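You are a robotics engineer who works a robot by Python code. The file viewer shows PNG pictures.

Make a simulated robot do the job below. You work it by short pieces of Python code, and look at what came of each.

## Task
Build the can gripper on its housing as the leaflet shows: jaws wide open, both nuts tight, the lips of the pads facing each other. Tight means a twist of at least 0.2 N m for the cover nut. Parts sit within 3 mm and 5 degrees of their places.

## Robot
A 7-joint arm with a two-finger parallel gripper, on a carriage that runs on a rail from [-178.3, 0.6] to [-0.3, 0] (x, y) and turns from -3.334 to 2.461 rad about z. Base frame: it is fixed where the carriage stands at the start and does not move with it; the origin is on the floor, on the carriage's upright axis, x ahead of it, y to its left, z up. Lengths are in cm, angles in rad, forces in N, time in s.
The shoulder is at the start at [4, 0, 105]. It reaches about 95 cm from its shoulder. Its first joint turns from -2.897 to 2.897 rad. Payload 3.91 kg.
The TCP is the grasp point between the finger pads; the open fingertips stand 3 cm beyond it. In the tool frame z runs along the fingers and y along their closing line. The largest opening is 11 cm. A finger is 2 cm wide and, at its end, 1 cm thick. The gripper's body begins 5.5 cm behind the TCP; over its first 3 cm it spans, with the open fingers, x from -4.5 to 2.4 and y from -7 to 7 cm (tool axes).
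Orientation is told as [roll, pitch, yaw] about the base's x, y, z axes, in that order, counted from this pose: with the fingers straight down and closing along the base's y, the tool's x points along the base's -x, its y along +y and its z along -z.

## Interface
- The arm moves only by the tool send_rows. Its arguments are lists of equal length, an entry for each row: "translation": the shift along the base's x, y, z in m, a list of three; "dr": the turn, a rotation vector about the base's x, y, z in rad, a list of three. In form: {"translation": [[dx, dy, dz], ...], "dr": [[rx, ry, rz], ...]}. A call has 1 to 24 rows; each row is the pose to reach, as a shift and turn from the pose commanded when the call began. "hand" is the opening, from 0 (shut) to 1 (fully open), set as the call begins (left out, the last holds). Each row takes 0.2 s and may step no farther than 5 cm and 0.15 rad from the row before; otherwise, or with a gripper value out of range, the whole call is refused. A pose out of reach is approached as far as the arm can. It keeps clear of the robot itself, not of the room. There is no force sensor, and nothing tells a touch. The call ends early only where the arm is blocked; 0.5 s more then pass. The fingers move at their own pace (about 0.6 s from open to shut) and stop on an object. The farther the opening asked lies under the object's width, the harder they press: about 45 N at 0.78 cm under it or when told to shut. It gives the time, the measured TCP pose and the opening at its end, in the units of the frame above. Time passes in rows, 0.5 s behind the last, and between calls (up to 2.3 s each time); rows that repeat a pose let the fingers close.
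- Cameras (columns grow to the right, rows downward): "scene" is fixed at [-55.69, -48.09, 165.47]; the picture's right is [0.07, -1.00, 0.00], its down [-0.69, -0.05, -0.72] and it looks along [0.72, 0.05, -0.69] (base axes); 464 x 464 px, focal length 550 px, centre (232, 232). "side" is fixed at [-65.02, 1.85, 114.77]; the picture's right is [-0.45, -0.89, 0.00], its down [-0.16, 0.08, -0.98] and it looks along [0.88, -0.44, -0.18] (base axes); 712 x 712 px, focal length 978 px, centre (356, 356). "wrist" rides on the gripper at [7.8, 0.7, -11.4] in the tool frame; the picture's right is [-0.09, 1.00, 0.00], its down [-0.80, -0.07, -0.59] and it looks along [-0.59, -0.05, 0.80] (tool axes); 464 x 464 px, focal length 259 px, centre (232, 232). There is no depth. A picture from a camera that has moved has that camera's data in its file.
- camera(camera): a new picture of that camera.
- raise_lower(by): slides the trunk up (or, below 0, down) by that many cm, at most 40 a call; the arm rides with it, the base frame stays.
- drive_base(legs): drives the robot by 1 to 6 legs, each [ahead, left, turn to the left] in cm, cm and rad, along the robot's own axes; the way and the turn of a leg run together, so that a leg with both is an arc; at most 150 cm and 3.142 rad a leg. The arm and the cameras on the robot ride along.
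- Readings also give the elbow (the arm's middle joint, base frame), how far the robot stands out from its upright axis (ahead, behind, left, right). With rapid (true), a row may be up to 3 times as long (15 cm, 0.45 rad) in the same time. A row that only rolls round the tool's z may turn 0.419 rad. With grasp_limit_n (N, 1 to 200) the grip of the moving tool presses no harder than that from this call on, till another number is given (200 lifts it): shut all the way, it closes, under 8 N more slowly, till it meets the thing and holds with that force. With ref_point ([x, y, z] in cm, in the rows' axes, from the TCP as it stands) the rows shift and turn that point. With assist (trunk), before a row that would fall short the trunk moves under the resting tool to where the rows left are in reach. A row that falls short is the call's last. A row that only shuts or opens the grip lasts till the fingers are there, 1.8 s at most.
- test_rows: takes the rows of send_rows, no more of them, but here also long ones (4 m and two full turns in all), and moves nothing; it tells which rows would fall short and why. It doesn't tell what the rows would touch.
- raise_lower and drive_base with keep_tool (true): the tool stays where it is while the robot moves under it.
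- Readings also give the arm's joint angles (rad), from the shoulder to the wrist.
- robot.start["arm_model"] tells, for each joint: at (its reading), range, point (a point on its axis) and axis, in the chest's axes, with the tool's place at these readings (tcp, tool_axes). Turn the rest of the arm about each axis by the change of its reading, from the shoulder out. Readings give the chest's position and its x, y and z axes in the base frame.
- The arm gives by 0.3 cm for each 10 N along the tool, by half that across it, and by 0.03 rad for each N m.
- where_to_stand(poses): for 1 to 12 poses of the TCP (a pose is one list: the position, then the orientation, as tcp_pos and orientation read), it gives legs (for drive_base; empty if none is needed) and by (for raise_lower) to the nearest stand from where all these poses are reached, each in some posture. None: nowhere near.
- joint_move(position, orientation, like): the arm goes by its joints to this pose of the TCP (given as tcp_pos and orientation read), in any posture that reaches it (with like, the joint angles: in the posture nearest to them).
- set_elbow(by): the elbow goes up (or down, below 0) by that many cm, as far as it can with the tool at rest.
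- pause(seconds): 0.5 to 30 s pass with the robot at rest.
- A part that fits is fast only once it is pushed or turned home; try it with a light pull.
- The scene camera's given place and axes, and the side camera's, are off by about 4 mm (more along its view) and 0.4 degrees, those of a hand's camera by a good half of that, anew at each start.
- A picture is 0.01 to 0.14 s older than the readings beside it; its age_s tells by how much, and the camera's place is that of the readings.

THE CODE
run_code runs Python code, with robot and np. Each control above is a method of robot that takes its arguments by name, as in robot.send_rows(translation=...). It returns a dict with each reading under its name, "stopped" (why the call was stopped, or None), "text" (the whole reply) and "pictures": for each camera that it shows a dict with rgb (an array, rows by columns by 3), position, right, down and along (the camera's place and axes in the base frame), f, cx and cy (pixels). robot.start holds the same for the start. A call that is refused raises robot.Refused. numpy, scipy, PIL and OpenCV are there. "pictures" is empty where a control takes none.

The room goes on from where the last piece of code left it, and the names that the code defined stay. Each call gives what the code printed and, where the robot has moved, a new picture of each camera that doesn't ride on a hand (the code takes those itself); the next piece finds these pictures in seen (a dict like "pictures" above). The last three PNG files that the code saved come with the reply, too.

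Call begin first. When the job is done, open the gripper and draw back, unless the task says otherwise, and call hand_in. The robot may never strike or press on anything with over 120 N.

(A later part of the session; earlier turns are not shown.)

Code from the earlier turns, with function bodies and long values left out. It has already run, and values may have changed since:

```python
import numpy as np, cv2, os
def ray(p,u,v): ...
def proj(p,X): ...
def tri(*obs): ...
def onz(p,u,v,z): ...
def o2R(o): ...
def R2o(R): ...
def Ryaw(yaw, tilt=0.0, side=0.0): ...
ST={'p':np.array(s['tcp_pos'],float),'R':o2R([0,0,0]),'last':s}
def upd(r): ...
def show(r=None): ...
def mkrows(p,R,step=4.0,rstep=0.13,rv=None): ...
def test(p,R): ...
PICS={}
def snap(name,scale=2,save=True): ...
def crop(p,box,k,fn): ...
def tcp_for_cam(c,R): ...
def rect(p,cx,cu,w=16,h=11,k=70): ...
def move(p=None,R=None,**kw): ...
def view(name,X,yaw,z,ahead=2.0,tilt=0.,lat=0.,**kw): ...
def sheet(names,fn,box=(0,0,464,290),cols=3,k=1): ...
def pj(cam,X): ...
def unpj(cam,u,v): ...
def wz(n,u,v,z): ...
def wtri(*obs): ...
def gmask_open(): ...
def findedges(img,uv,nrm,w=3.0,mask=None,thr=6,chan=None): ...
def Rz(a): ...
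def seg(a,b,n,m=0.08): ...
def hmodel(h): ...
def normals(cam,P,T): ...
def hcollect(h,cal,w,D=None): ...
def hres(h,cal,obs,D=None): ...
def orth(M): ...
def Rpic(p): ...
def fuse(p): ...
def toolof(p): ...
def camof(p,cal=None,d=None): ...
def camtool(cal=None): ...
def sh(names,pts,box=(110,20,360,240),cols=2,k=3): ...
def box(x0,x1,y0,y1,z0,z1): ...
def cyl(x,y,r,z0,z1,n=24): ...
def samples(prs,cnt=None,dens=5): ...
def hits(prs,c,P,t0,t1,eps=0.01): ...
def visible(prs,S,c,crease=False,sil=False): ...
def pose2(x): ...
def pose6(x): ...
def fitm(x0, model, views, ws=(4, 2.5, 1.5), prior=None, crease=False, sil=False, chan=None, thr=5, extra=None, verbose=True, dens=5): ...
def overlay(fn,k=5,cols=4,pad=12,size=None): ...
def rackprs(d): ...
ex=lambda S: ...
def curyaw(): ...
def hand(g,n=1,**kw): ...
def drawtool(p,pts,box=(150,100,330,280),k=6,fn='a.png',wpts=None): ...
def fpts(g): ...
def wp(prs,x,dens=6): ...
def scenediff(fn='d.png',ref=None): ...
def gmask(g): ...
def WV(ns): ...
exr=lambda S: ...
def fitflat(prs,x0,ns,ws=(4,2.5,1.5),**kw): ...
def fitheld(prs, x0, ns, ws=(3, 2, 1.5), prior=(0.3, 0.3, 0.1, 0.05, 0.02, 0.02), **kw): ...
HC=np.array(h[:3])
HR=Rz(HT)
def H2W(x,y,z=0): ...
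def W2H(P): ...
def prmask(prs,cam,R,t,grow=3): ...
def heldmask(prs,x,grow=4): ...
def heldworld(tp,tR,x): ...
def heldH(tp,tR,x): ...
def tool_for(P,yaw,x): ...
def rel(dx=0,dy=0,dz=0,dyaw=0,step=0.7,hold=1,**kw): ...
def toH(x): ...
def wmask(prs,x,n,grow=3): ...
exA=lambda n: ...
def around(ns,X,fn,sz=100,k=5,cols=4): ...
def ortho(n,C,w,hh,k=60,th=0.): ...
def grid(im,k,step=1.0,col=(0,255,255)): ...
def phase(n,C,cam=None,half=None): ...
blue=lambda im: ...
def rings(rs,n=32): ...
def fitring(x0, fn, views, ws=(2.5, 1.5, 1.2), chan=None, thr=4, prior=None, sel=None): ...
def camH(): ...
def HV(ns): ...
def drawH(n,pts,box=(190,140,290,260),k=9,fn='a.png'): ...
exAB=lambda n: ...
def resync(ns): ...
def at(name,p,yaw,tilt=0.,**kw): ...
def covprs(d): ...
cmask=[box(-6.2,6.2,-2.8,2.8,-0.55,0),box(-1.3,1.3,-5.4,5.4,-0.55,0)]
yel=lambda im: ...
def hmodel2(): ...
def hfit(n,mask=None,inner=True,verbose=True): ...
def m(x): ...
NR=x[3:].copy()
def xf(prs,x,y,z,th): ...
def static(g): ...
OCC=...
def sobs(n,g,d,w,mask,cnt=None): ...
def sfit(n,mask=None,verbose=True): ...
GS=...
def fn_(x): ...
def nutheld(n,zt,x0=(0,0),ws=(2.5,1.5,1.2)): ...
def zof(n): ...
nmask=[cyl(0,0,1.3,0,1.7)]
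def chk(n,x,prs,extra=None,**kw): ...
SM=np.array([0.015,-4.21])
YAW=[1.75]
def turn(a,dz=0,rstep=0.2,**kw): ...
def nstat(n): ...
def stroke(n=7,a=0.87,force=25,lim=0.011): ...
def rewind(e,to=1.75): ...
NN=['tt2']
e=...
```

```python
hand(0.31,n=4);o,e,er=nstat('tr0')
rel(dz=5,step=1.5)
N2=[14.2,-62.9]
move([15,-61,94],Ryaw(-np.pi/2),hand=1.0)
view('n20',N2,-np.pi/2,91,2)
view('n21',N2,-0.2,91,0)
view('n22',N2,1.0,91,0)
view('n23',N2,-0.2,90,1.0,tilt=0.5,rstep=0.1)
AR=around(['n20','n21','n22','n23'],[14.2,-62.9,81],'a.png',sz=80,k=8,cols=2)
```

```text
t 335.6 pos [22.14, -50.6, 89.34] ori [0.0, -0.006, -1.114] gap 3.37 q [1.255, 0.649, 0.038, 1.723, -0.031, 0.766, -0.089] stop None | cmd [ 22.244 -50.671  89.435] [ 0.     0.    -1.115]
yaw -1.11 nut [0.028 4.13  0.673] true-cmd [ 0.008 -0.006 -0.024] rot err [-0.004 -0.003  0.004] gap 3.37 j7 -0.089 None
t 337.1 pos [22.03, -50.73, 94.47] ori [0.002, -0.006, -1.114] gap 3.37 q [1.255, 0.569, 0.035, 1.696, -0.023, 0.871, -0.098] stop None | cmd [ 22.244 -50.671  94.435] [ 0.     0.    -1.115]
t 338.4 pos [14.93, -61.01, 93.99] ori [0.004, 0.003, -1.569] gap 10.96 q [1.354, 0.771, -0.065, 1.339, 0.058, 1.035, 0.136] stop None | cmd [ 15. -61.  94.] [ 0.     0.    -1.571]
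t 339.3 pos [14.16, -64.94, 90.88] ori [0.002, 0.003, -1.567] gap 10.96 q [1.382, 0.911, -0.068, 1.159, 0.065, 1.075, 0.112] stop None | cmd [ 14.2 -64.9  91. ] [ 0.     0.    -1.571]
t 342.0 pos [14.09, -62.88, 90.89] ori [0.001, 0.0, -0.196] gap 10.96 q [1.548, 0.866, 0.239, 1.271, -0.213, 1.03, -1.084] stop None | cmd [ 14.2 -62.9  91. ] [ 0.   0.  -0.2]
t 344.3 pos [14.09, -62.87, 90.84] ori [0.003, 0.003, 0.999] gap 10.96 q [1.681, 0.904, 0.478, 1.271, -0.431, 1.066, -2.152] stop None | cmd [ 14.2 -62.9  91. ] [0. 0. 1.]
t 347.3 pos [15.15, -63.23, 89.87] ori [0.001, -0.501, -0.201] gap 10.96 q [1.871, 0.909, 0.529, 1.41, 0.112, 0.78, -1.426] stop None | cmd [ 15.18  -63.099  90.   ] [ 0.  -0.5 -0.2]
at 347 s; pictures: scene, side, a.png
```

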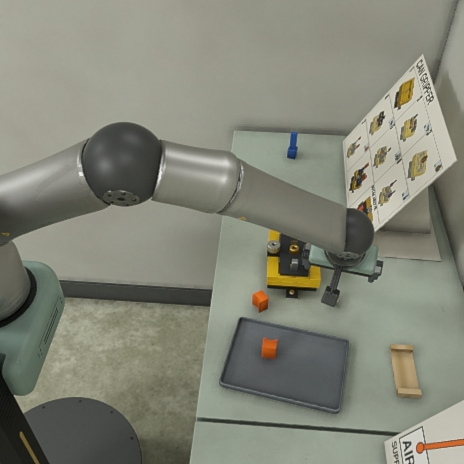

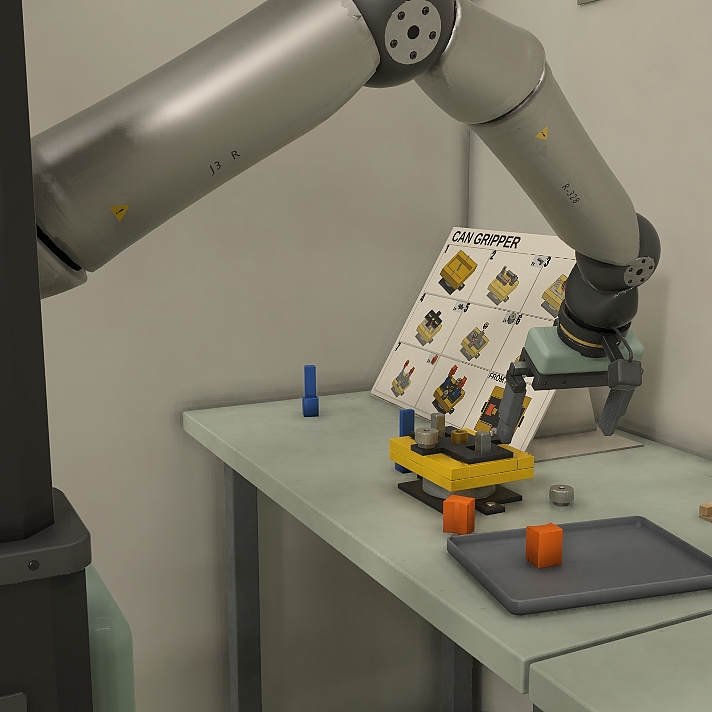

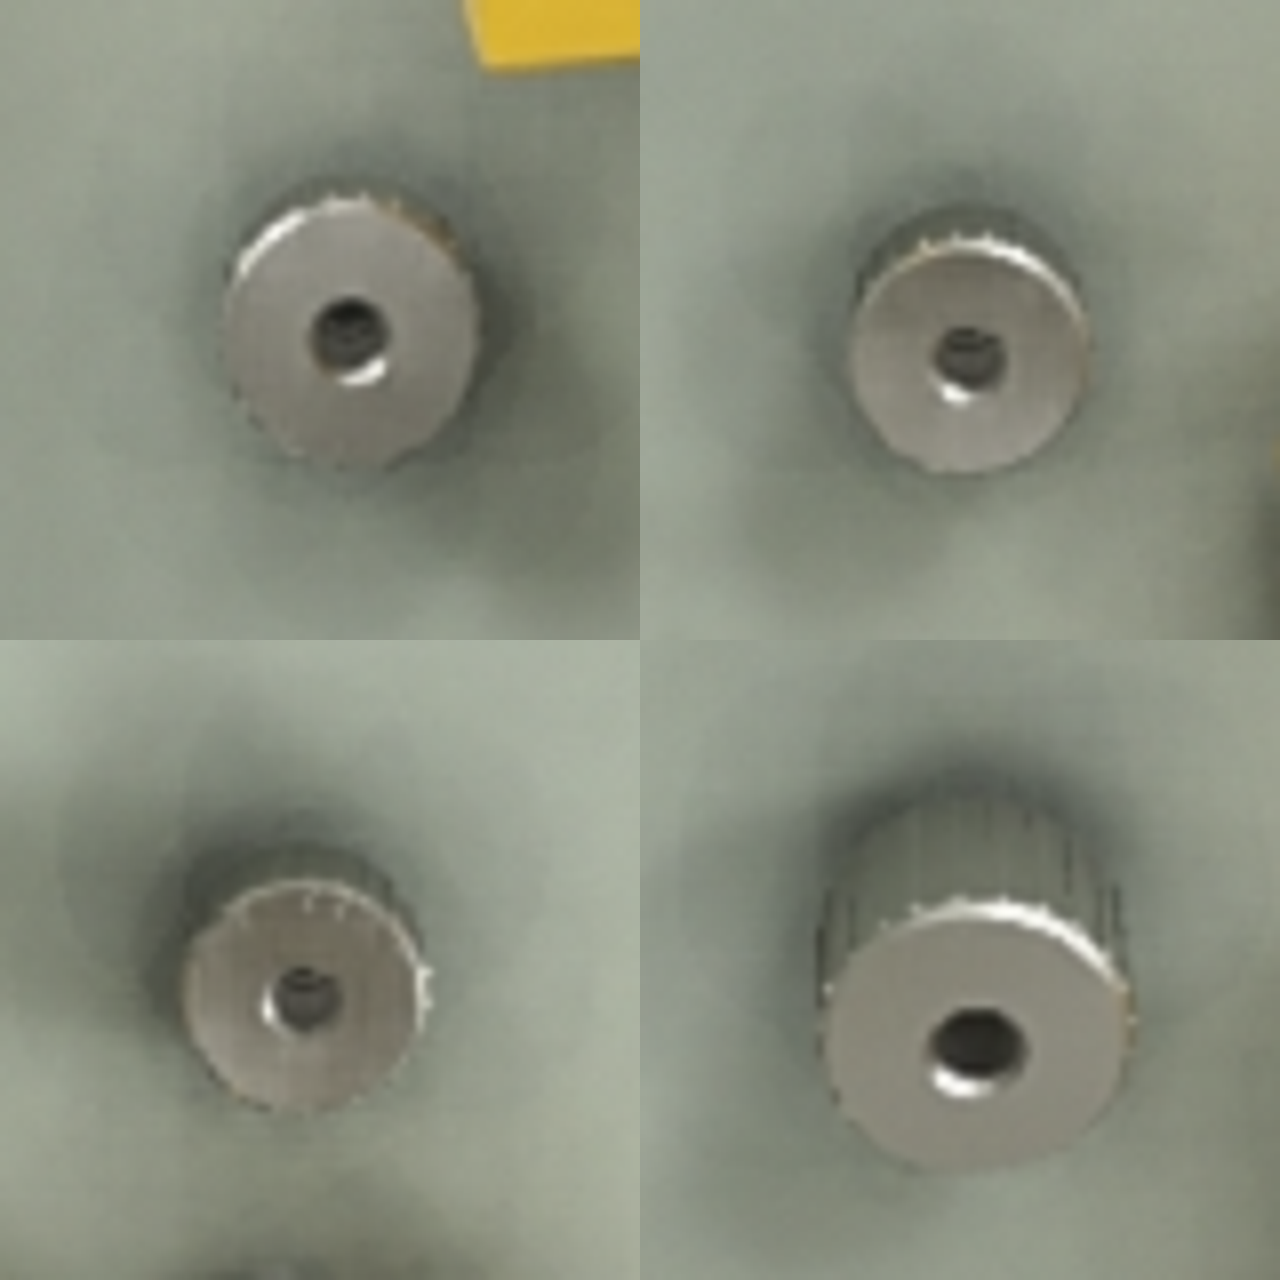

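```python
X,e=wtri(AR(351,337),AR(970,360),AR(305,998),AR(976,1048));print(X,e)
def f(x):
    P,T=rings([(NR[0],0),(NR[1],0)]);return P+x[:3],T
NP2=fitring(X,f,WV(['n20','n21','n22','n23']));print(NP2);NP2[2]=81.664
rel(dz=3.5,step=2)
move([NP2[0],NP2[1],93],Ryaw(-np.pi/2),hand=0.36)
move([NP2[0],NP2[1],86.5],step=2,hold=2)
p=snap('gm0',save=False)
def fn_(x):
    P,T=rings([(NR[0],0),(NR[1],0)]);return P+[x[0],x[1],NP2[2]],T
x=fitring(NP2[:2],fn_,WV(['gm0']));print(x,NP2)
drawtool(p,None,box=(170,110,310,250),k=6,wpts=fn_(x)[0])
```

```text
[ 14.473 -62.889  81.672] [array([-0.6,  0.1]), array([0. , 0.7]), array([-0.3,  0.2]), array([ 0. , -0.7])]
ring rms [(0.48, 60), (0.62, 61), (0.39, 61), (0.55, 64)]
[ 14.447 -62.879  81.704]
t 348.2 pos [15.02, -62.97, 93.42] ori [0.001, -0.501, -0.201] gap 10.96 q [1.874, 0.855, 0.534, 1.4, 0.12, 0.838, -1.405] stop None | cmd [ 15.18  -63.099  93.5  ] [ 0.  -0.5 -0.2]
t 351.1 pos [14.48, -62.83, 92.93] ori [0.003, -0.002, -1.572] gap 4.46 q [1.337, 0.831, -0.12, 1.26, 0.103, 1.052, 0.103] stop None | cmd [ 14.447 -62.879  93.   ] [ 0.     0.    -1.571]
t 352.4 pos [14.33, -62.87, 86.43] ori [0.003, 0.0, -1.57] gap 3.94 q [1.339, 0.92, -0.117, 1.29, 0.117, 0.937, 0.093] stop None | cmd [ 14.447 -62.879  86.5  ] [ 0.     0.    -1.571]
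ring rms [(0.42, 61)]
[ 14.439 -62.9  ] [ 14.447 -62.879  81.664]
at 352 s; pictures: scene, side, a.png
```

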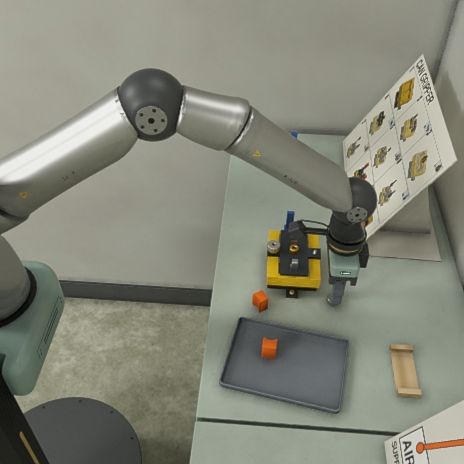

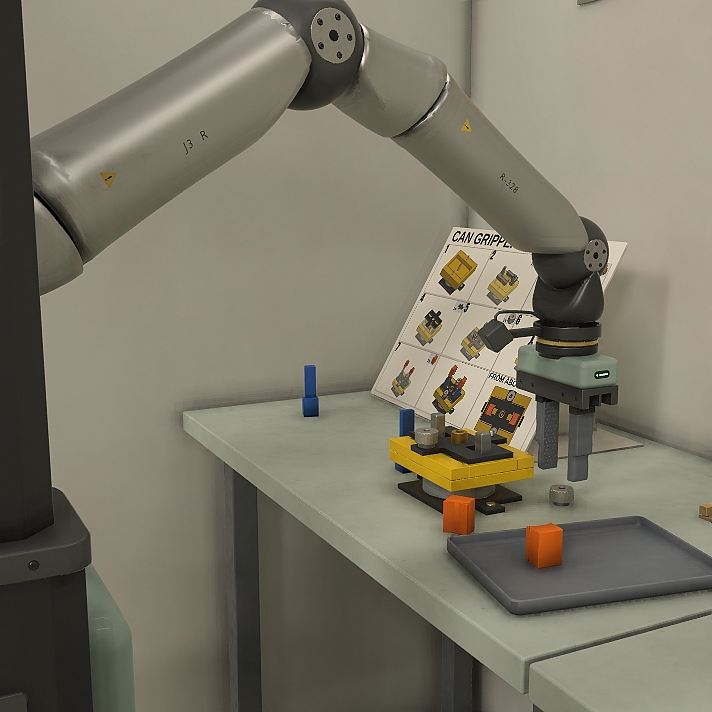

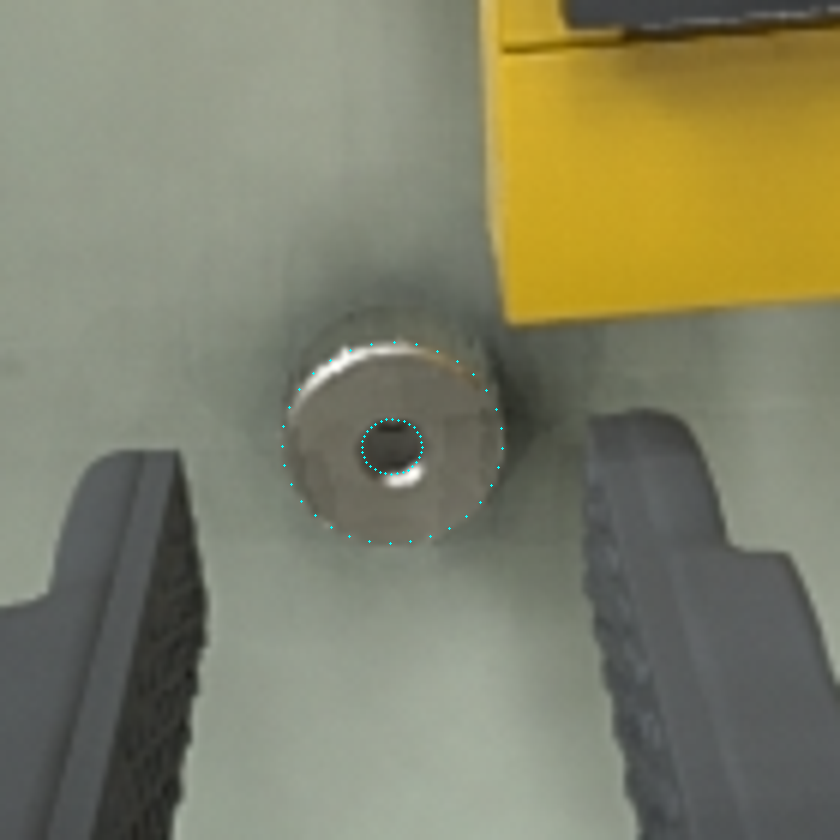

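```python
move([14.445,-62.89,83.45],step=1.0,hold=1)
snap('gm1',save=False);zt=NP2[2]-zof('gm1');x,P_=nutheld('gm1',zt);print(zt,x)
assert np.linalg.norm(x)<0.3
v=Rz(curyaw())@[x[0],x[1],0];rel(dx=v[0],dy=v[1])
hand(0,n=6,grasp_limit_n=25)
snap('gm2',save=False);zt=NP2[2]-(zof('gm1')+zof('gm2'))/2;x,P2=nutheld('gm2',zt);print(zt,x)
rel(dz=9.5,step=2.5)
snap('gm3',save=False);x,P3=nutheld('gm3',zt);print(x)
HN=np.array([x[0],x[1],zt-1.664,0,0,0]);print(HN)
OCC.append(cyl(0,4.2,1.4,0.7,2.5))
move(H2W(*SM,7.6),Ryaw(0.2))
move(H2W(*SM,7.5),Ryaw(1.6));YAW[0]=1.6
move(H2W(*SM,1.9+3.445),step=1,hold=1)
o=chk('pm0',HN,nmask)
crop(PICS['pm0'],(110,40,370,270),4,'a.png')
print(ST['last']['text'])
```

```text
t 353.6 pos [14.26, -62.9, 83.26] ori [0.003, 0.0, -1.57] gap 3.94 q [1.34, 0.967, -0.113, 1.292, 0.122, 0.888, 0.089] stop None | cmd [ 14.445 -62.89   83.45 ] [ 0.     0.    -1.571]
ring rms [(0.46, 60)]
-1.69311755121673 [0.089 0.034]
t 354.2 pos [14.44, -62.98, 83.33] ori [0.003, 0.0, -1.57] gap 3.94 q [1.34, 0.97, -0.113, 1.283, 0.122, 0.892, 0.089] stop None | cmd [ 14.479 -62.979  83.45 ] [ 0.     0.    -1.571]
t 356.3 pos [14.43, -62.98, 83.33] ori [0.003, 0.0, -1.57] gap 2.4 q [1.34, 0.97, -0.113, 1.283, 0.122, 0.892, 0.089] stop None | cmd [ 14.479 -62.979  83.45 ] [ 0.     0.    -1.571]
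ring rms [(0.49, 48)]
-1.6989521214298549 [-0.049 -0.039]
t 357.6 pos [14.38, -63.0, 92.96] ori [0.001, 0.0, -1.57] gap 2.4 q [1.344, 0.834, -0.108, 1.255, 0.093, 1.056, 0.108] stop None | cmd [ 14.479 -62.979  92.95 ] [ 0.     0.    -1.571]
ring rms [(0.36, 46)]
[-0.053 -0.027]
[-0.053 -0.027 -3.363  0.     0.     0.   ]
t 360.9 pos [22.12, -59.17, 92.83] ori [-0.002, 0.001, 0.201] gap 2.4 q [1.452, 0.798, 0.297, 1.358, -0.25, 1.021, -1.311] stop None | cmd [ 22.208 -59.031  92.893] [0.  0.  0.2]
t 363.5 pos [22.23, -58.97, 92.75] ori [0.003, 0.003, 1.604] gap 2.4 q [1.62, 0.855, 0.583, 1.361, -0.497, 1.068, -2.559] stop None | cmd [ 22.208 -59.031  92.793] [0.  0.  1.6]
t 364.5 pos [22.17, -58.97, 90.42] ori [0.003, 0.004, 1.6] gap 2.4 q [1.627, 0.892, 0.597, 1.374, -0.536, 1.035, -2.532] stop None | cmd [ 22.208 -59.031  90.638] [0.  0.  1.6]
sfit n 143 rms 0.33 tool in H [ 0.088 -4.126  5.231] ori [0.001 0.003 1.606] true-cmd [ 0.073  0.084 -0.114]
  held in H [ 0.112 -4.188  1.868  0.001  0.003  1.606]
time_s: 364.5
tcp_pos: [22.17, -58.97, 90.42]
orientation: [0.003, 0.004, 1.6]
finger_gap: 2.4
joint angles: [1.627, 0.892, 0.597, 1.374, -0.536, 1.035, -2.532]
elbow: [4.34, -31.6, 126.29]
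joints allow a turn about the tool's z of: [6.283, -0.698]
trunk travel left (down, up): [-49.5, 9.5]
robot x, y, heading: [0.19, -0.08, -0.001]
stands out: [27.9, 199.4, 22.0, 69.3]
chest position: [-0.03, -0.01, 105.03]
chest axes: [[1.0, 0.0, -0.0001], [0.0, 1.0, 0.0001], [0.0001, -0.0001, 1.0]]
at 365 s; pictures: scene, side, a.png
```

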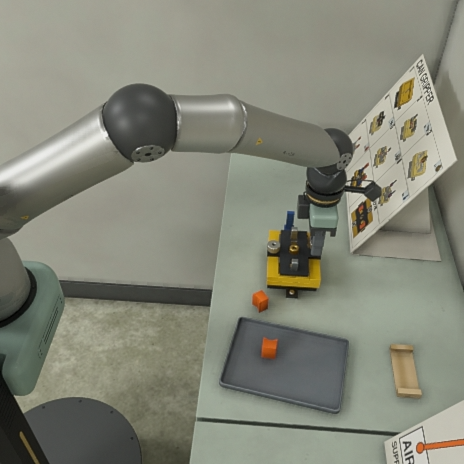

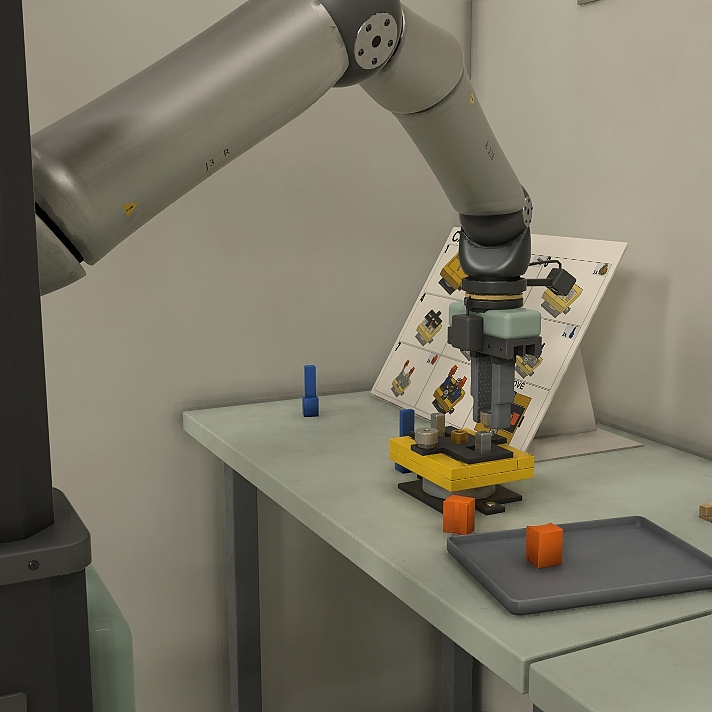

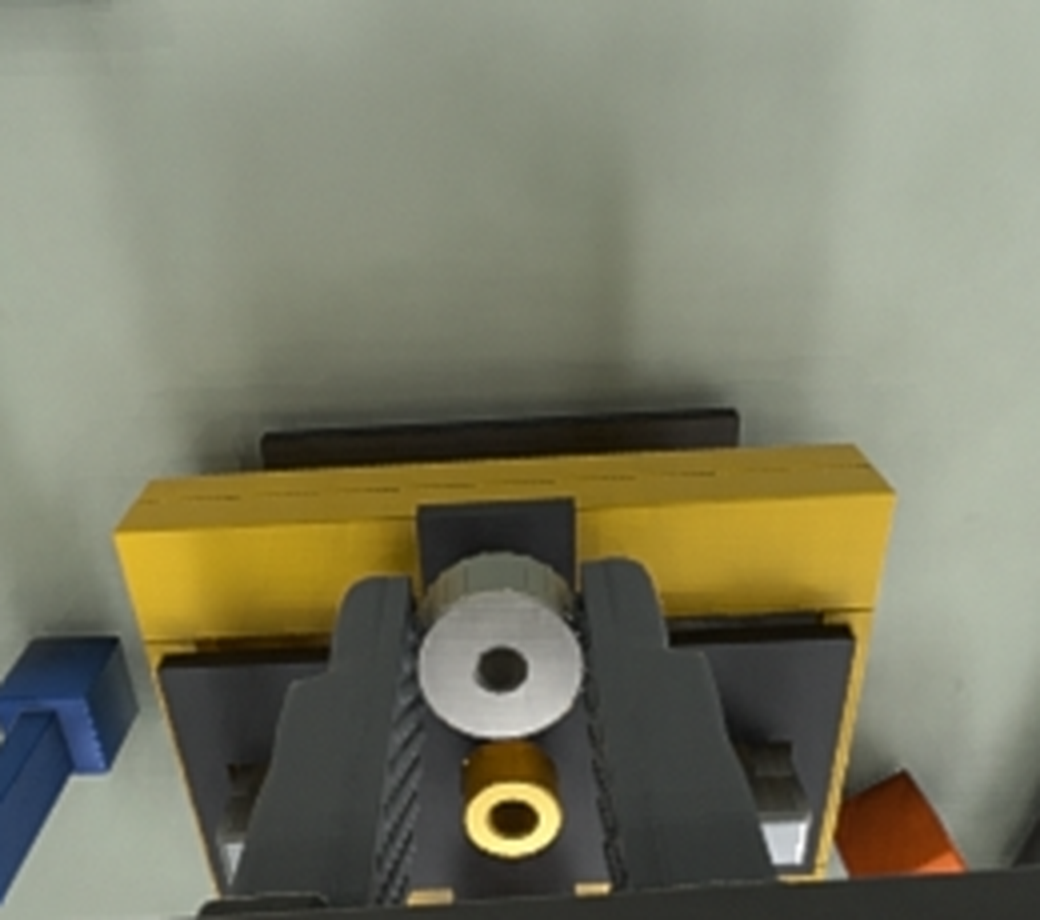

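```python
def covmask(n): return prmask(xf(cmask,GS[4],GS[5],GS[6],GS[7])+OCC,camof(PICS[n]),HR,HC,3)
T_=sfit('pm0',heldmask(nmask,HN)|covmask('pm0'));o2=heldH(*T_,HN);print(o2)
o=(o+o2)/2
rel(dx=SM[0]-o[0],dy=SM[1]-o[1],dz=1.62-o[2],step=0.2)
o=chk('pm1',HN,nmask);zc=o[2]
rel(dx=(SM[0]-o[0])*0.7,dy=(SM[1]-o[1])*0.7,dz=-0.15,step=0.2);zc-=0.15
for i in range(6):
    o=chk('pm2',HN,nmask);print('zc',zc)
    if o[2]-zc>0.13: print('resists');break
    rel(dz=-0.15,step=0.2);zc-=0.15
print(nutheld('pm2',zt)[0])
crop(PICS['pm2'],(160,120,320,270),5,'a.png')
```

```text
sfit n 67 rms 0.32 tool in H [ 0.058 -4.12   5.247] ori [0.002 0.003 1.605] true-cmd [ 0.044  0.089 -0.098]
[ 0.082 -4.184  1.884  0.002  0.003  1.605]
t 365.2 pos [22.11, -58.98, 90.35] ori [0.003, 0.004, 1.6] gap 2.4 q [1.63, 0.892, 0.595, 1.377, -0.536, 1.031, -2.534] stop None | cmd [ 22.125 -59.056  90.382] [0.  0.  1.6]
sfit n 144 rms 0.33 tool in H [-0.114 -4.156  5.068] ori [0.002 0.003 1.605] true-cmd [-0.046  0.079 -0.021]
  held in H [-0.091 -4.218  1.705  0.002  0.003  1.605]
t 365.7 pos [22.15, -59.16, 90.13] ori [0.003, 0.004, 1.6] gap 2.4 q [1.627, 0.895, 0.593, 1.375, -0.538, 1.03, -2.532] stop None | cmd [ 22.199 -59.05   90.232] [0.  0.  1.6]
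sfit n 140 rms 0.34 tool in H [-0.011 -4.146  4.831] ori [0.002 0.003 1.605] true-cmd [-0.017  0.083 -0.108]
  held in H [ 0.012 -4.21   1.468  0.002  0.003  1.605]
zc 1.554879610467259
t 366.3 pos [22.14, -58.96, 90.0] ori [0.003, 0.004, 1.6] gap 2.4 q [1.627, 0.897, 0.592, 1.377, -0.538, 1.026, -2.531] stop None | cmd [ 22.199 -59.05   90.082] [0.  0.  1.6]
sfit n 138 rms 0.33 tool in H [ 0.004 -4.131  4.694] ori [0.002 0.004 1.605] true-cmd [-0.002  0.098 -0.095]
  held in H [ 0.026 -4.195  1.331  0.002  0.004  1.605]
zc 1.4048796104672592
t 366.8 pos [22.15, -59.01, 89.7] ori [0.003, 0.004, 1.6] gap 2.4 q [1.627, 0.899, 0.592, 1.379, -0.539, 1.023, -2.531] stop None | cmd [ 22.199 -59.05   89.932] [0.  0.  1.6]
sfit n 141 rms 0.34 tool in H [ 0.025 -4.098  4.545] ori [0.002 0.004 1.605] true-cmd [ 0.019  0.131 -0.094]
  held in H [ 0.048 -4.163  1.182  0.002  0.004  1.605]
zc 1.2548796104672593
t 367.2 pos [22.15, -59.01, 89.7] ori [0.003, 0.004, 1.6] gap 2.4 q [1.625, 0.901, 0.592, 1.379, -0.539, 1.023, -2.529] stop None | cmd [ 22.199 -59.05   89.782] [0.  0.  1.6]
sfit n 142 rms 0.34 tool in H [ 0.025 -4.096  4.538] ori [0.002 0.004 1.605] true-cmd [0.019 0.133 0.049]
  held in H [ 0.048 -4.162  1.175  0.002  0.004  1.605]
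zc 1.1048796104672594
t 367.7 pos [22.15, -59.01, 89.7] ori [0.003, 0.004, 1.6] gap 2.4 q [1.625, 0.901, 0.592, 1.379, -0.539, 1.023, -2.529] stop None | cmd [ 22.199 -59.05   89.632] [0.  0.  1.6]
sfit n 142 rms 0.34 tool in H [ 0.025 -4.097  4.536] ori [0.002 0.004 1.605] true-cmd [0.019 0.132 0.197]
  held in H [ 0.048 -4.164  1.174  0.002  0.004  1.605]
zc 0.9548796104672593
resists
ring rms [(0.61, 48)]
[-0.018  0.008]
at 368 s; pictures: scene, side, a.png
```

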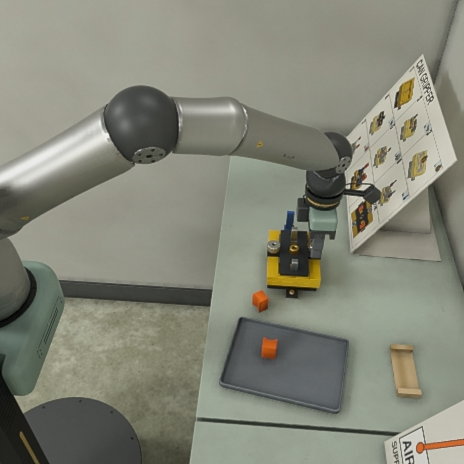

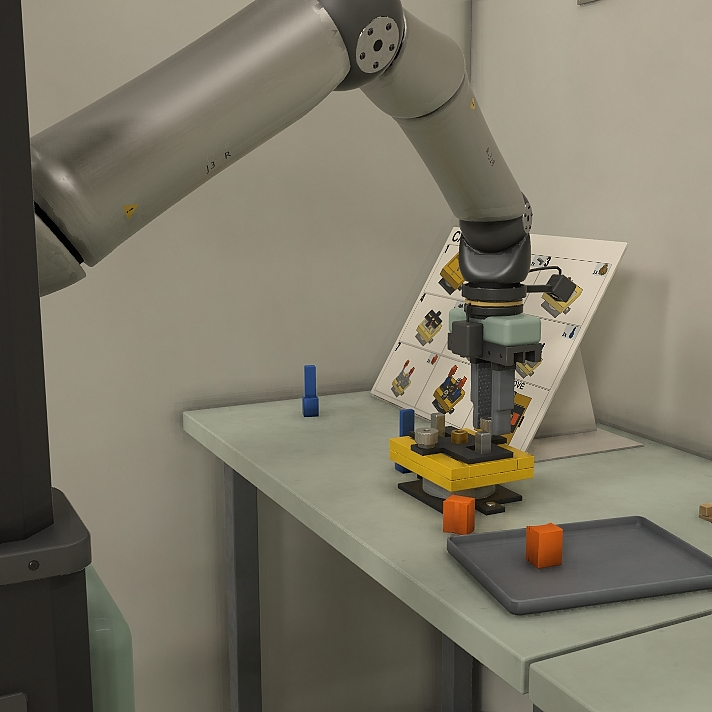

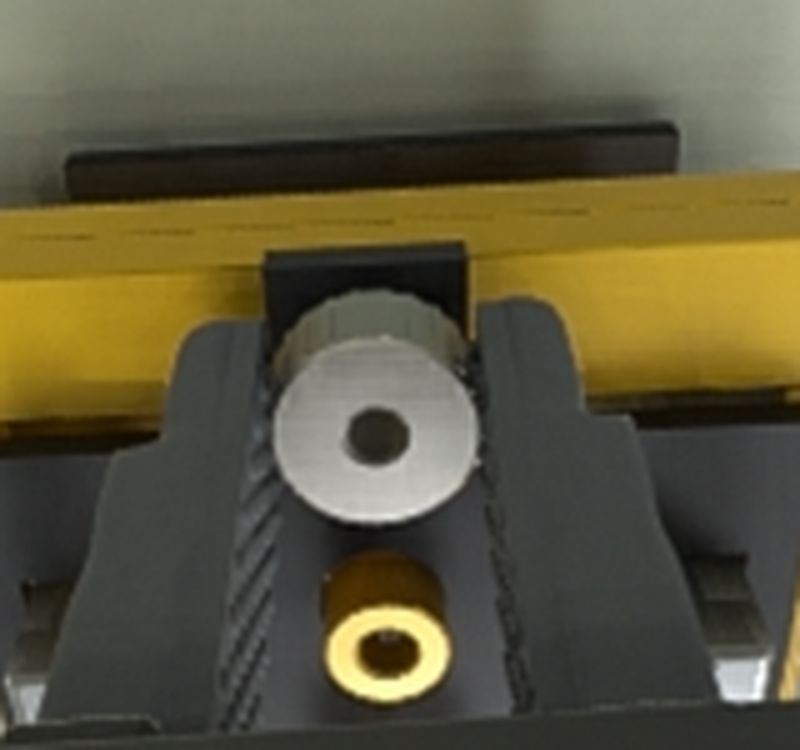

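```python
rel(dy=0.02,verbose=False)
NN=[]
for i in range(7):
    turn(-0.85,dz=-0.008);o,e,er=nstat('tn%d'%i);NN.append('tn%d'%i)
    if abs(er[2])>0.015 or ST['last']['stopped']: break
sheet(NN,'a.png',box=(195,150,285,250),cols=4,k=4)
rel(dz=e[2]+0.2,step=0.15,verbose=False);o,e,er=nstat('tp0');print(nutheld('tp0',zt)[0])
```

```text
yaw 0.75 nut [ 0.054 -4.165  1.077] true-cmd [0.076 0.105 0.109] rot err [-0.002  0.003  0.007] gap 2.4 j7 -1.792 None
yaw -0.10 nut [ 0.062 -4.238  1.097] true-cmd [ 0.103 -0.011  0.137] rot err [ 0.001 -0.002  0.003] gap 2.4 j7 -1.059 None
yaw -0.95 nut [ 0.023 -4.239  1.06 ] true-cmd [ 0.055 -0.055  0.109] rot err [-0.    -0.004  0.008] gap 2.4 j7 -0.326 None
yaw -1.80 nut [ 0.003 -4.228  1.08 ] true-cmd [ 0.008 -0.055  0.136] rot err [-0.006 -0.001  0.002] gap 2.39 j7 0.412 None
yaw -2.65 nut [-0.006 -4.205  1.056] true-cmd [-0.05  -0.038  0.12 ] rot err [-0.002 -0.001  0.002] gap 2.36 j7 1.143 None
yaw -3.50 nut [-0.004 -4.137  1.015] true-cmd [-0.072  0.073  0.087] rot err [-0.002 -0.001  0.003] gap 2.36 j7 1.895 None
yaw -4.35 nut [ 0.038 -4.168  1.09 ] true-cmd [-0.009  0.079  0.17 ] rot err [0.    0.001 0.003] gap 2.36 j7 2.653 None
yaw -4.35 nut [ 0.042 -4.17   1.093] true-cmd [-0.006  0.077 -0.197] rot err [ 0.001  0.001 -0.   ] gap 2.36 j7 2.655 None
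ring rms [(0.57, 43)]
[-0.006  0.021]
at 381 s; pictures: scene, side, a.png
```

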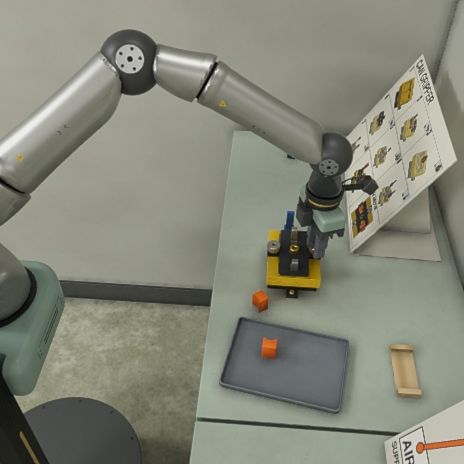

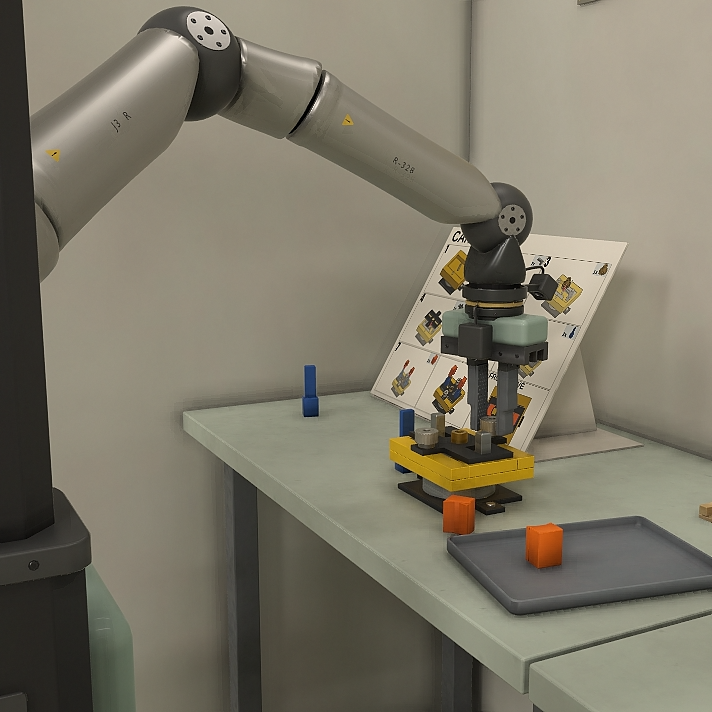

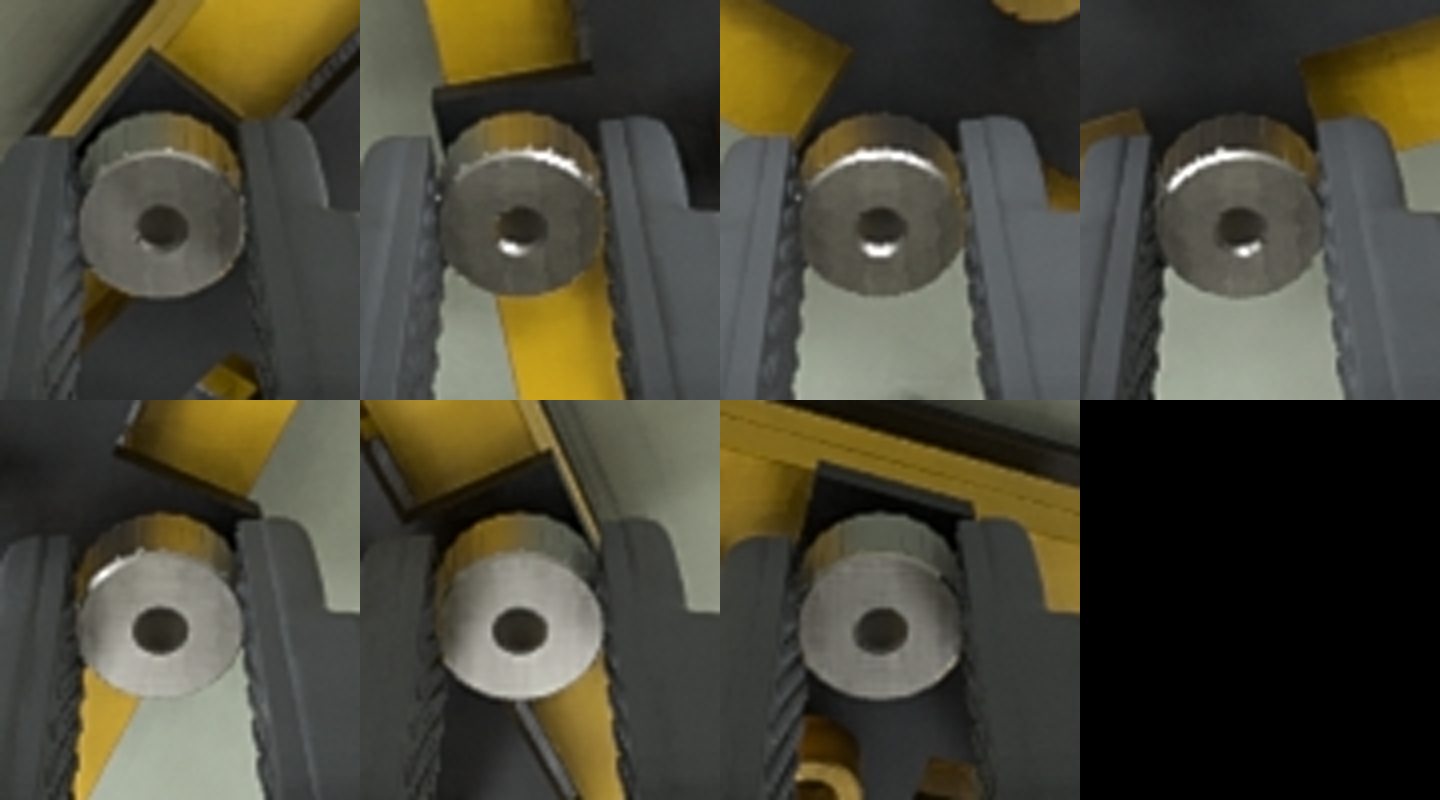

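```python
rel(dz=-0.2,verbose=False)
def rewind2(dz,to=1.6):
    hand(0.31,n=3);rel(dz=dz,verbose=False)
    turn(to-YAW[0],rstep=0.3);o,e,er=nstat('tp1');print(nutheld('tp1',zt)[0])
for k in range(3):
    rewind2(0.0 if k==0 else 0.075)
    o,e,er=stroke(n=7,a=0.85,lim=0.0105)
    if er[2]>0.0105 or ST['last']['stopped']: break
```

```text
t 382.9 pos [22.2, -59.03, 89.67] ori [0.0, 0.0, 1.931] gap 3.37 q [0.838, 0.955, -0.745, 1.375, 0.681, 1.073, 2.655] stop None | cmd [ 22.199 -59.03   89.746] [0.    0.    1.933]
yaw 1.60 nut [ 0.002 -4.155  0.99 ] true-cmd [-0.02   0.097 -0.1  ] rot err [0.003 0.004 0.001] gap 3.37 j7 -2.541 None
ring rms [(0.63, 64)]
[ 0.075 -0.047]
t 389.6 pos [22.26, -58.98, 89.61] ori [0.003, -0.002, 1.601] gap 2.42 q [1.613, 0.899, 0.572, 1.374, -0.522, 1.025, -2.539] stop None | cmd [ 22.199 -59.03   89.746] [0.  0.  1.6]
yaw 0.75 nut [ 0.066 -4.151  0.924] true-cmd [ 0.076  0.098 -0.09 ] rot err [ 0.005 -0.001  0.   ] gap 2.42 j7 -1.787 None
yaw -0.10 nut [ 0.071 -4.235  0.943] true-cmd [ 0.11  -0.01  -0.054] rot err [ 0.002 -0.003 -0.001] gap 2.42 j7 -1.054 None
yaw -0.95 nut [ 0.025 -4.246  0.913] true-cmd [ 0.063 -0.047 -0.068] rot err [-0.005 -0.002  0.002] gap 2.42 j7 -0.328 None
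yaw -1.80 nut [ 0.003 -4.236  0.926] true-cmd [ 0.006 -0.067 -0.039] rot err [-0.005 -0.001  0.002] gap 2.42 j7 0.417 None
yaw -2.65 nut [-0.016 -4.208  0.89 ] true-cmd [-0.06  -0.039 -0.058] rot err [-0.003 -0.001 -0.003] gap 2.42 j7 1.15 None
yaw -3.50 nut [-0.006 -4.14   0.857] true-cmd [-0.07   0.068 -0.075] rot err [-0.002  0.     0.004] gap 2.42 j7 1.89 None
yaw -4.35 nut [ 0.032 -4.168  0.933] true-cmd [-0.017  0.085  0.017] rot err [-0.001  0.     0.002] gap 2.42 j7 2.648 None
t 403.2 pos [22.1, -58.96, 89.44] ori [0.001, 0.001, 1.933] gap 3.41 q [0.833, 0.962, -0.752, 1.379, 0.691, 1.07, 2.648] stop None | cmd [ 22.199 -59.03   89.572] [0.    0.    1.933]
yaw 1.60 nut [-0.016 -4.194  0.899] true-cmd [-0.042  0.081 -0.092] rot err [-0.004  0.003  0.005] gap 3.41 j7 -2.545 None
ring rms [(0.62, 64)]
[ 0.067 -0.056]
t 410.0 pos [22.13, -59.05, 89.47] ori [0.003, -0.001, 1.598] gap 2.36 q [1.609, 0.901, 0.564, 1.374, -0.518, 1.019, -2.539] stop None | cmd [ 22.199 -59.03   89.647] [0.  0.  1.6]
yaw 0.75 nut [ 0.049 -4.167  0.79 ] true-cmd [ 0.067  0.087 -0.125] rot err [0.003 0.001 0.001] gap 2.36 j7 -1.789 None
yaw -0.10 nut [ 0.061 -4.23   0.816] true-cmd [ 0.099 -0.003 -0.082] rot err [ 0.001 -0.003  0.004] gap 2.36 j7 -1.058 None
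yaw -0.95 nut [ 0.019 -4.24   0.77 ] true-cmd [ 0.054 -0.053 -0.112] rot err [-0.002 -0.003  0.002] gap 2.36 j7 -0.33 None
yaw -1.80 nut [-0.    -4.231  0.792] true-cmd [ 0.016 -0.069 -0.074] rot err [-0.003  0.003  0.005] gap 2.36 j7 0.415 None
yaw -2.65 nut [-0.017 -4.207  0.75 ] true-cmd [-0.054 -0.047 -0.1  ] rot err [-0.     0.001  0.001] gap 2.36 j7 1.148 None
yaw -3.50 nut [ 0.001 -4.144  0.73 ] true-cmd [-0.061  0.065 -0.103] rot err [-0.002  0.001 -0.002] gap 2.36 j7 1.894 None
yaw -4.35 nut [ 0.034 -4.169  0.809] true-cmd [-0.008  0.084 -0.008] rot err [-0.001  0.003  0.003] gap 2.36 j7 2.648 None
t 423.4 pos [22.19, -59.01, 89.24] ori [0.004, 0.001, 1.936] gap 3.49 q [0.831, 0.962, -0.754, 1.377, 0.689, 1.073, 2.648] stop None | cmd [ 22.199 -59.03   89.473] [0.    0.    1.933]
yaw 1.60 nut [-0.011 -4.203  0.79 ] true-cmd [-0.034  0.071 -0.103] rot err [-0.004  0.004  0.002] gap 3.49 j7 -2.543 None
ring rms [(0.64, 63)]
[ 0.091 -0.052]
t 430.0 pos [22.22, -58.99, 89.41] ori [0.004, 0.004, 1.604] gap 2.4 q [1.611, 0.899, 0.565, 1.379, -0.522, 1.014, -2.543] stop None | cmd [ 22.199 -59.03   89.548] [0.  0.  1.6]
yaw 0.75 nut [ 0.041 -4.185  0.707] true-cmd [ 0.051  0.083 -0.11 ] rot err [-0.001 -0.001 -0.003] gap 2.4 j7 -1.784 None
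yaw -0.10 nut [ 0.038 -4.234  0.721] true-cmd [ 0.083 -0.001 -0.079] rot err [-0.001 -0.001  0.002] gap 2.4 j7 -1.054 None
yaw -0.95 nut [ 0.007 -4.224  0.692] true-cmd [ 0.046 -0.033 -0.091] rot err [-0.003 -0.002  0.004] gap 2.4 j7 -0.328 None
yaw -1.80 nut [ 0.005 -4.212  0.708] true-cmd [ 0.01  -0.043 -0.059] rot err [-0.005 -0.001  0.004] gap 2.39 j7 0.417 None
yaw -2.65 nut [-0.002 -4.197  0.677] true-cmd [-0.032 -0.024 -0.074] rot err [-0.004  0.003 -0.001] gap 2.39 j7 1.152 None
yaw -3.50 nut [ 0.022 -4.148  0.647] true-cmd [-0.052  0.059 -0.088] rot err [-0.002 -0.003 -0.001] gap 2.39 j7 1.888 None
yaw -4.35 nut [ 0.046 -4.186  0.726] true-cmd [-0.01   0.06   0.007] rot err [ 0.001 -0.001 -0.   ] gap 2.39 j7 2.649 None
at 443 s; pictures: scene, side, a.png
```

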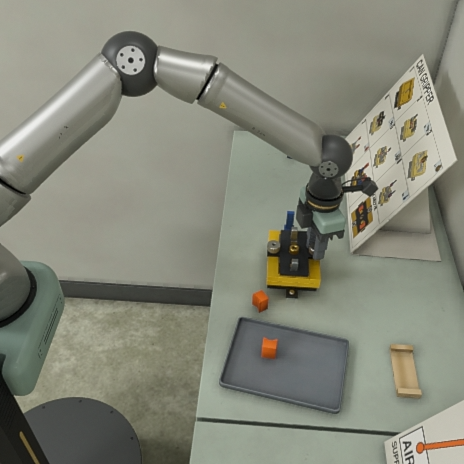

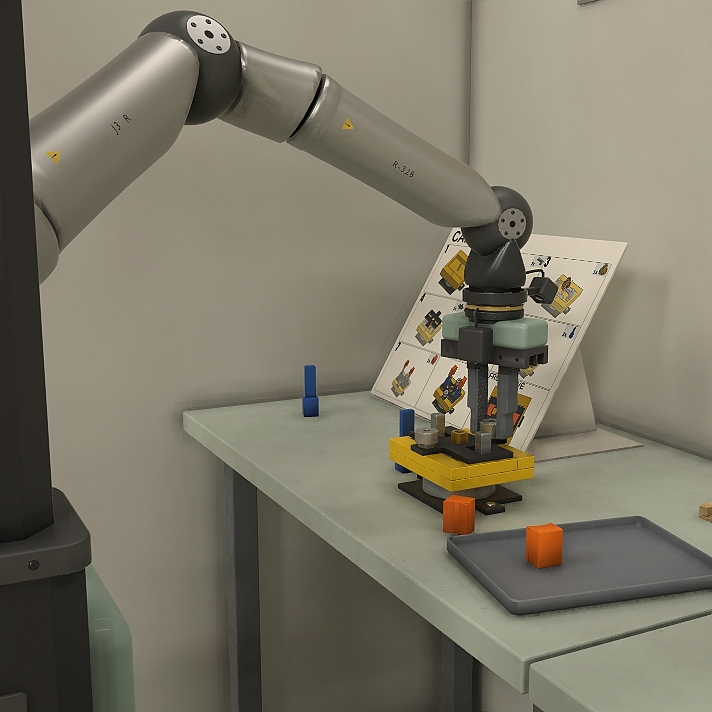

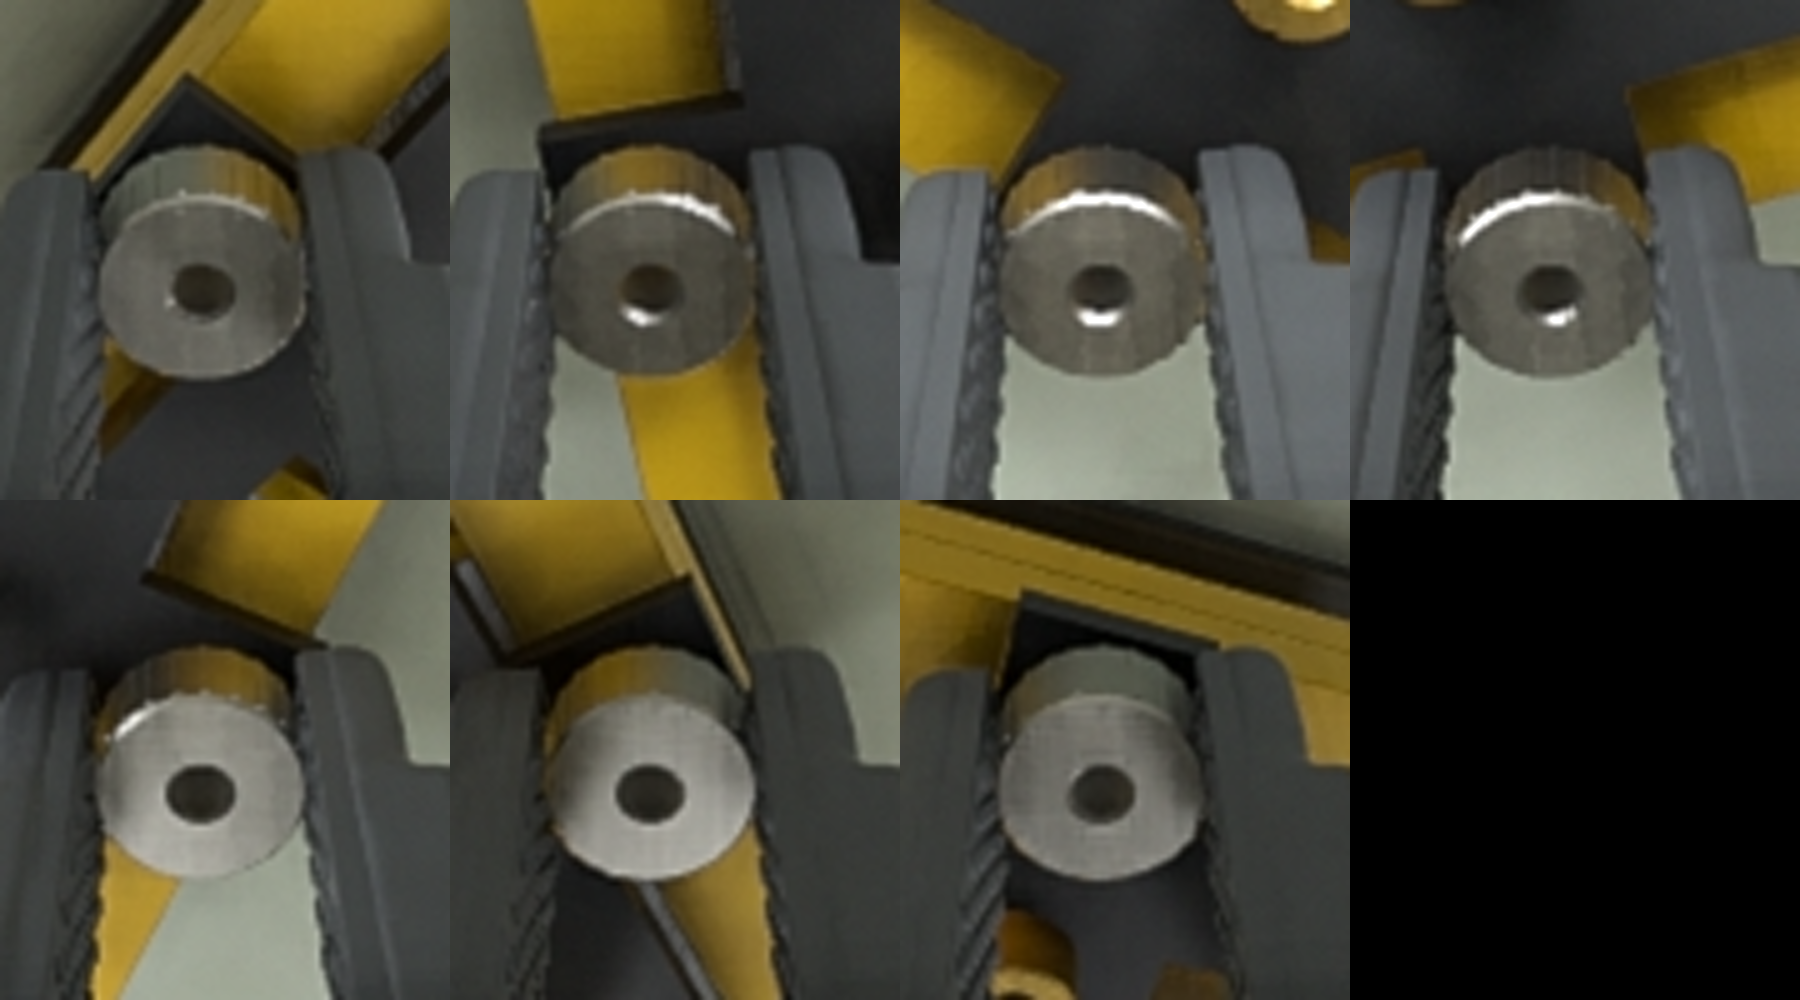

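```python
rewind2(0.1)
o,e,er=stroke(n=14,a=0.35,lim=0.0125)
```

```text
t 443.5 pos [22.19, -58.92, 89.18] ori [0.001, 0.001, 1.932] gap 3.38 q [0.834, 0.965, -0.752, 1.377, 0.695, 1.072, 2.649] stop None | cmd [ 22.199 -59.03   89.375] [0.    0.    1.933]
yaw 1.60 nut [-0.1   -4.178  0.661] true-cmd [-0.15   0.084 -0.158] rot err [-0.    -0.004  0.003] gap 3.38 j7 -2.55 None
ring rms [(0.67, 61)]
[ 0.094 -0.162]
t 450.2 pos [22.1, -58.96, 89.12] ori [-0.004, 0.001, 1.604] gap 2.42 q [1.613, 0.901, 0.565, 1.379, -0.517, 1.009, -2.55] stop None | cmd [ 22.199 -59.03   89.475] [0.  0.  1.6]
yaw 1.25 nut [ 0.032 -4.156  0.577] true-cmd [ 0.004  0.116 -0.175] rot err [-0.001 -0.004 -0.   ] gap 2.42 j7 -2.225 None
yaw 0.90 nut [ 0.045 -4.175  0.578] true-cmd [ 0.042  0.101 -0.167] rot err [-0.003 -0.002  0.003] gap 2.42 j7 -1.923 None
yaw 0.55 nut [ 0.062 -4.182  0.568] true-cmd [ 0.081  0.09  -0.171] rot err [-0.004 -0.001  0.006] gap 2.42 j7 -1.621 None
yaw 0.20 nut [ 0.057 -4.227  0.625] true-cmd [ 0.091  0.027 -0.107] rot err [-0.002 -0.002  0.006] gap 2.42 j7 -1.319 None
yaw -0.15 nut [ 0.003 -4.235  0.583] true-cmd [ 0.05  -0.004 -0.143] rot err [-0.001 -0.001  0.008] gap 2.44 j7 -1.023 None
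yaw -0.50 nut [-0.042 -4.192  0.545] true-cmd [ 0.001  0.027 -0.174] rot err [-0.003 -0.003  0.009] gap 2.35 j7 -0.726 None
yaw -0.85 nut [-0.037 -4.162  0.535] true-cmd [ 0.003  0.04  -0.177] rot err [-0.004 -0.003  0.018] gap 2.35 j7 -0.431 None
torque rises
at 457 s; pictures: scene, side, a.png
```

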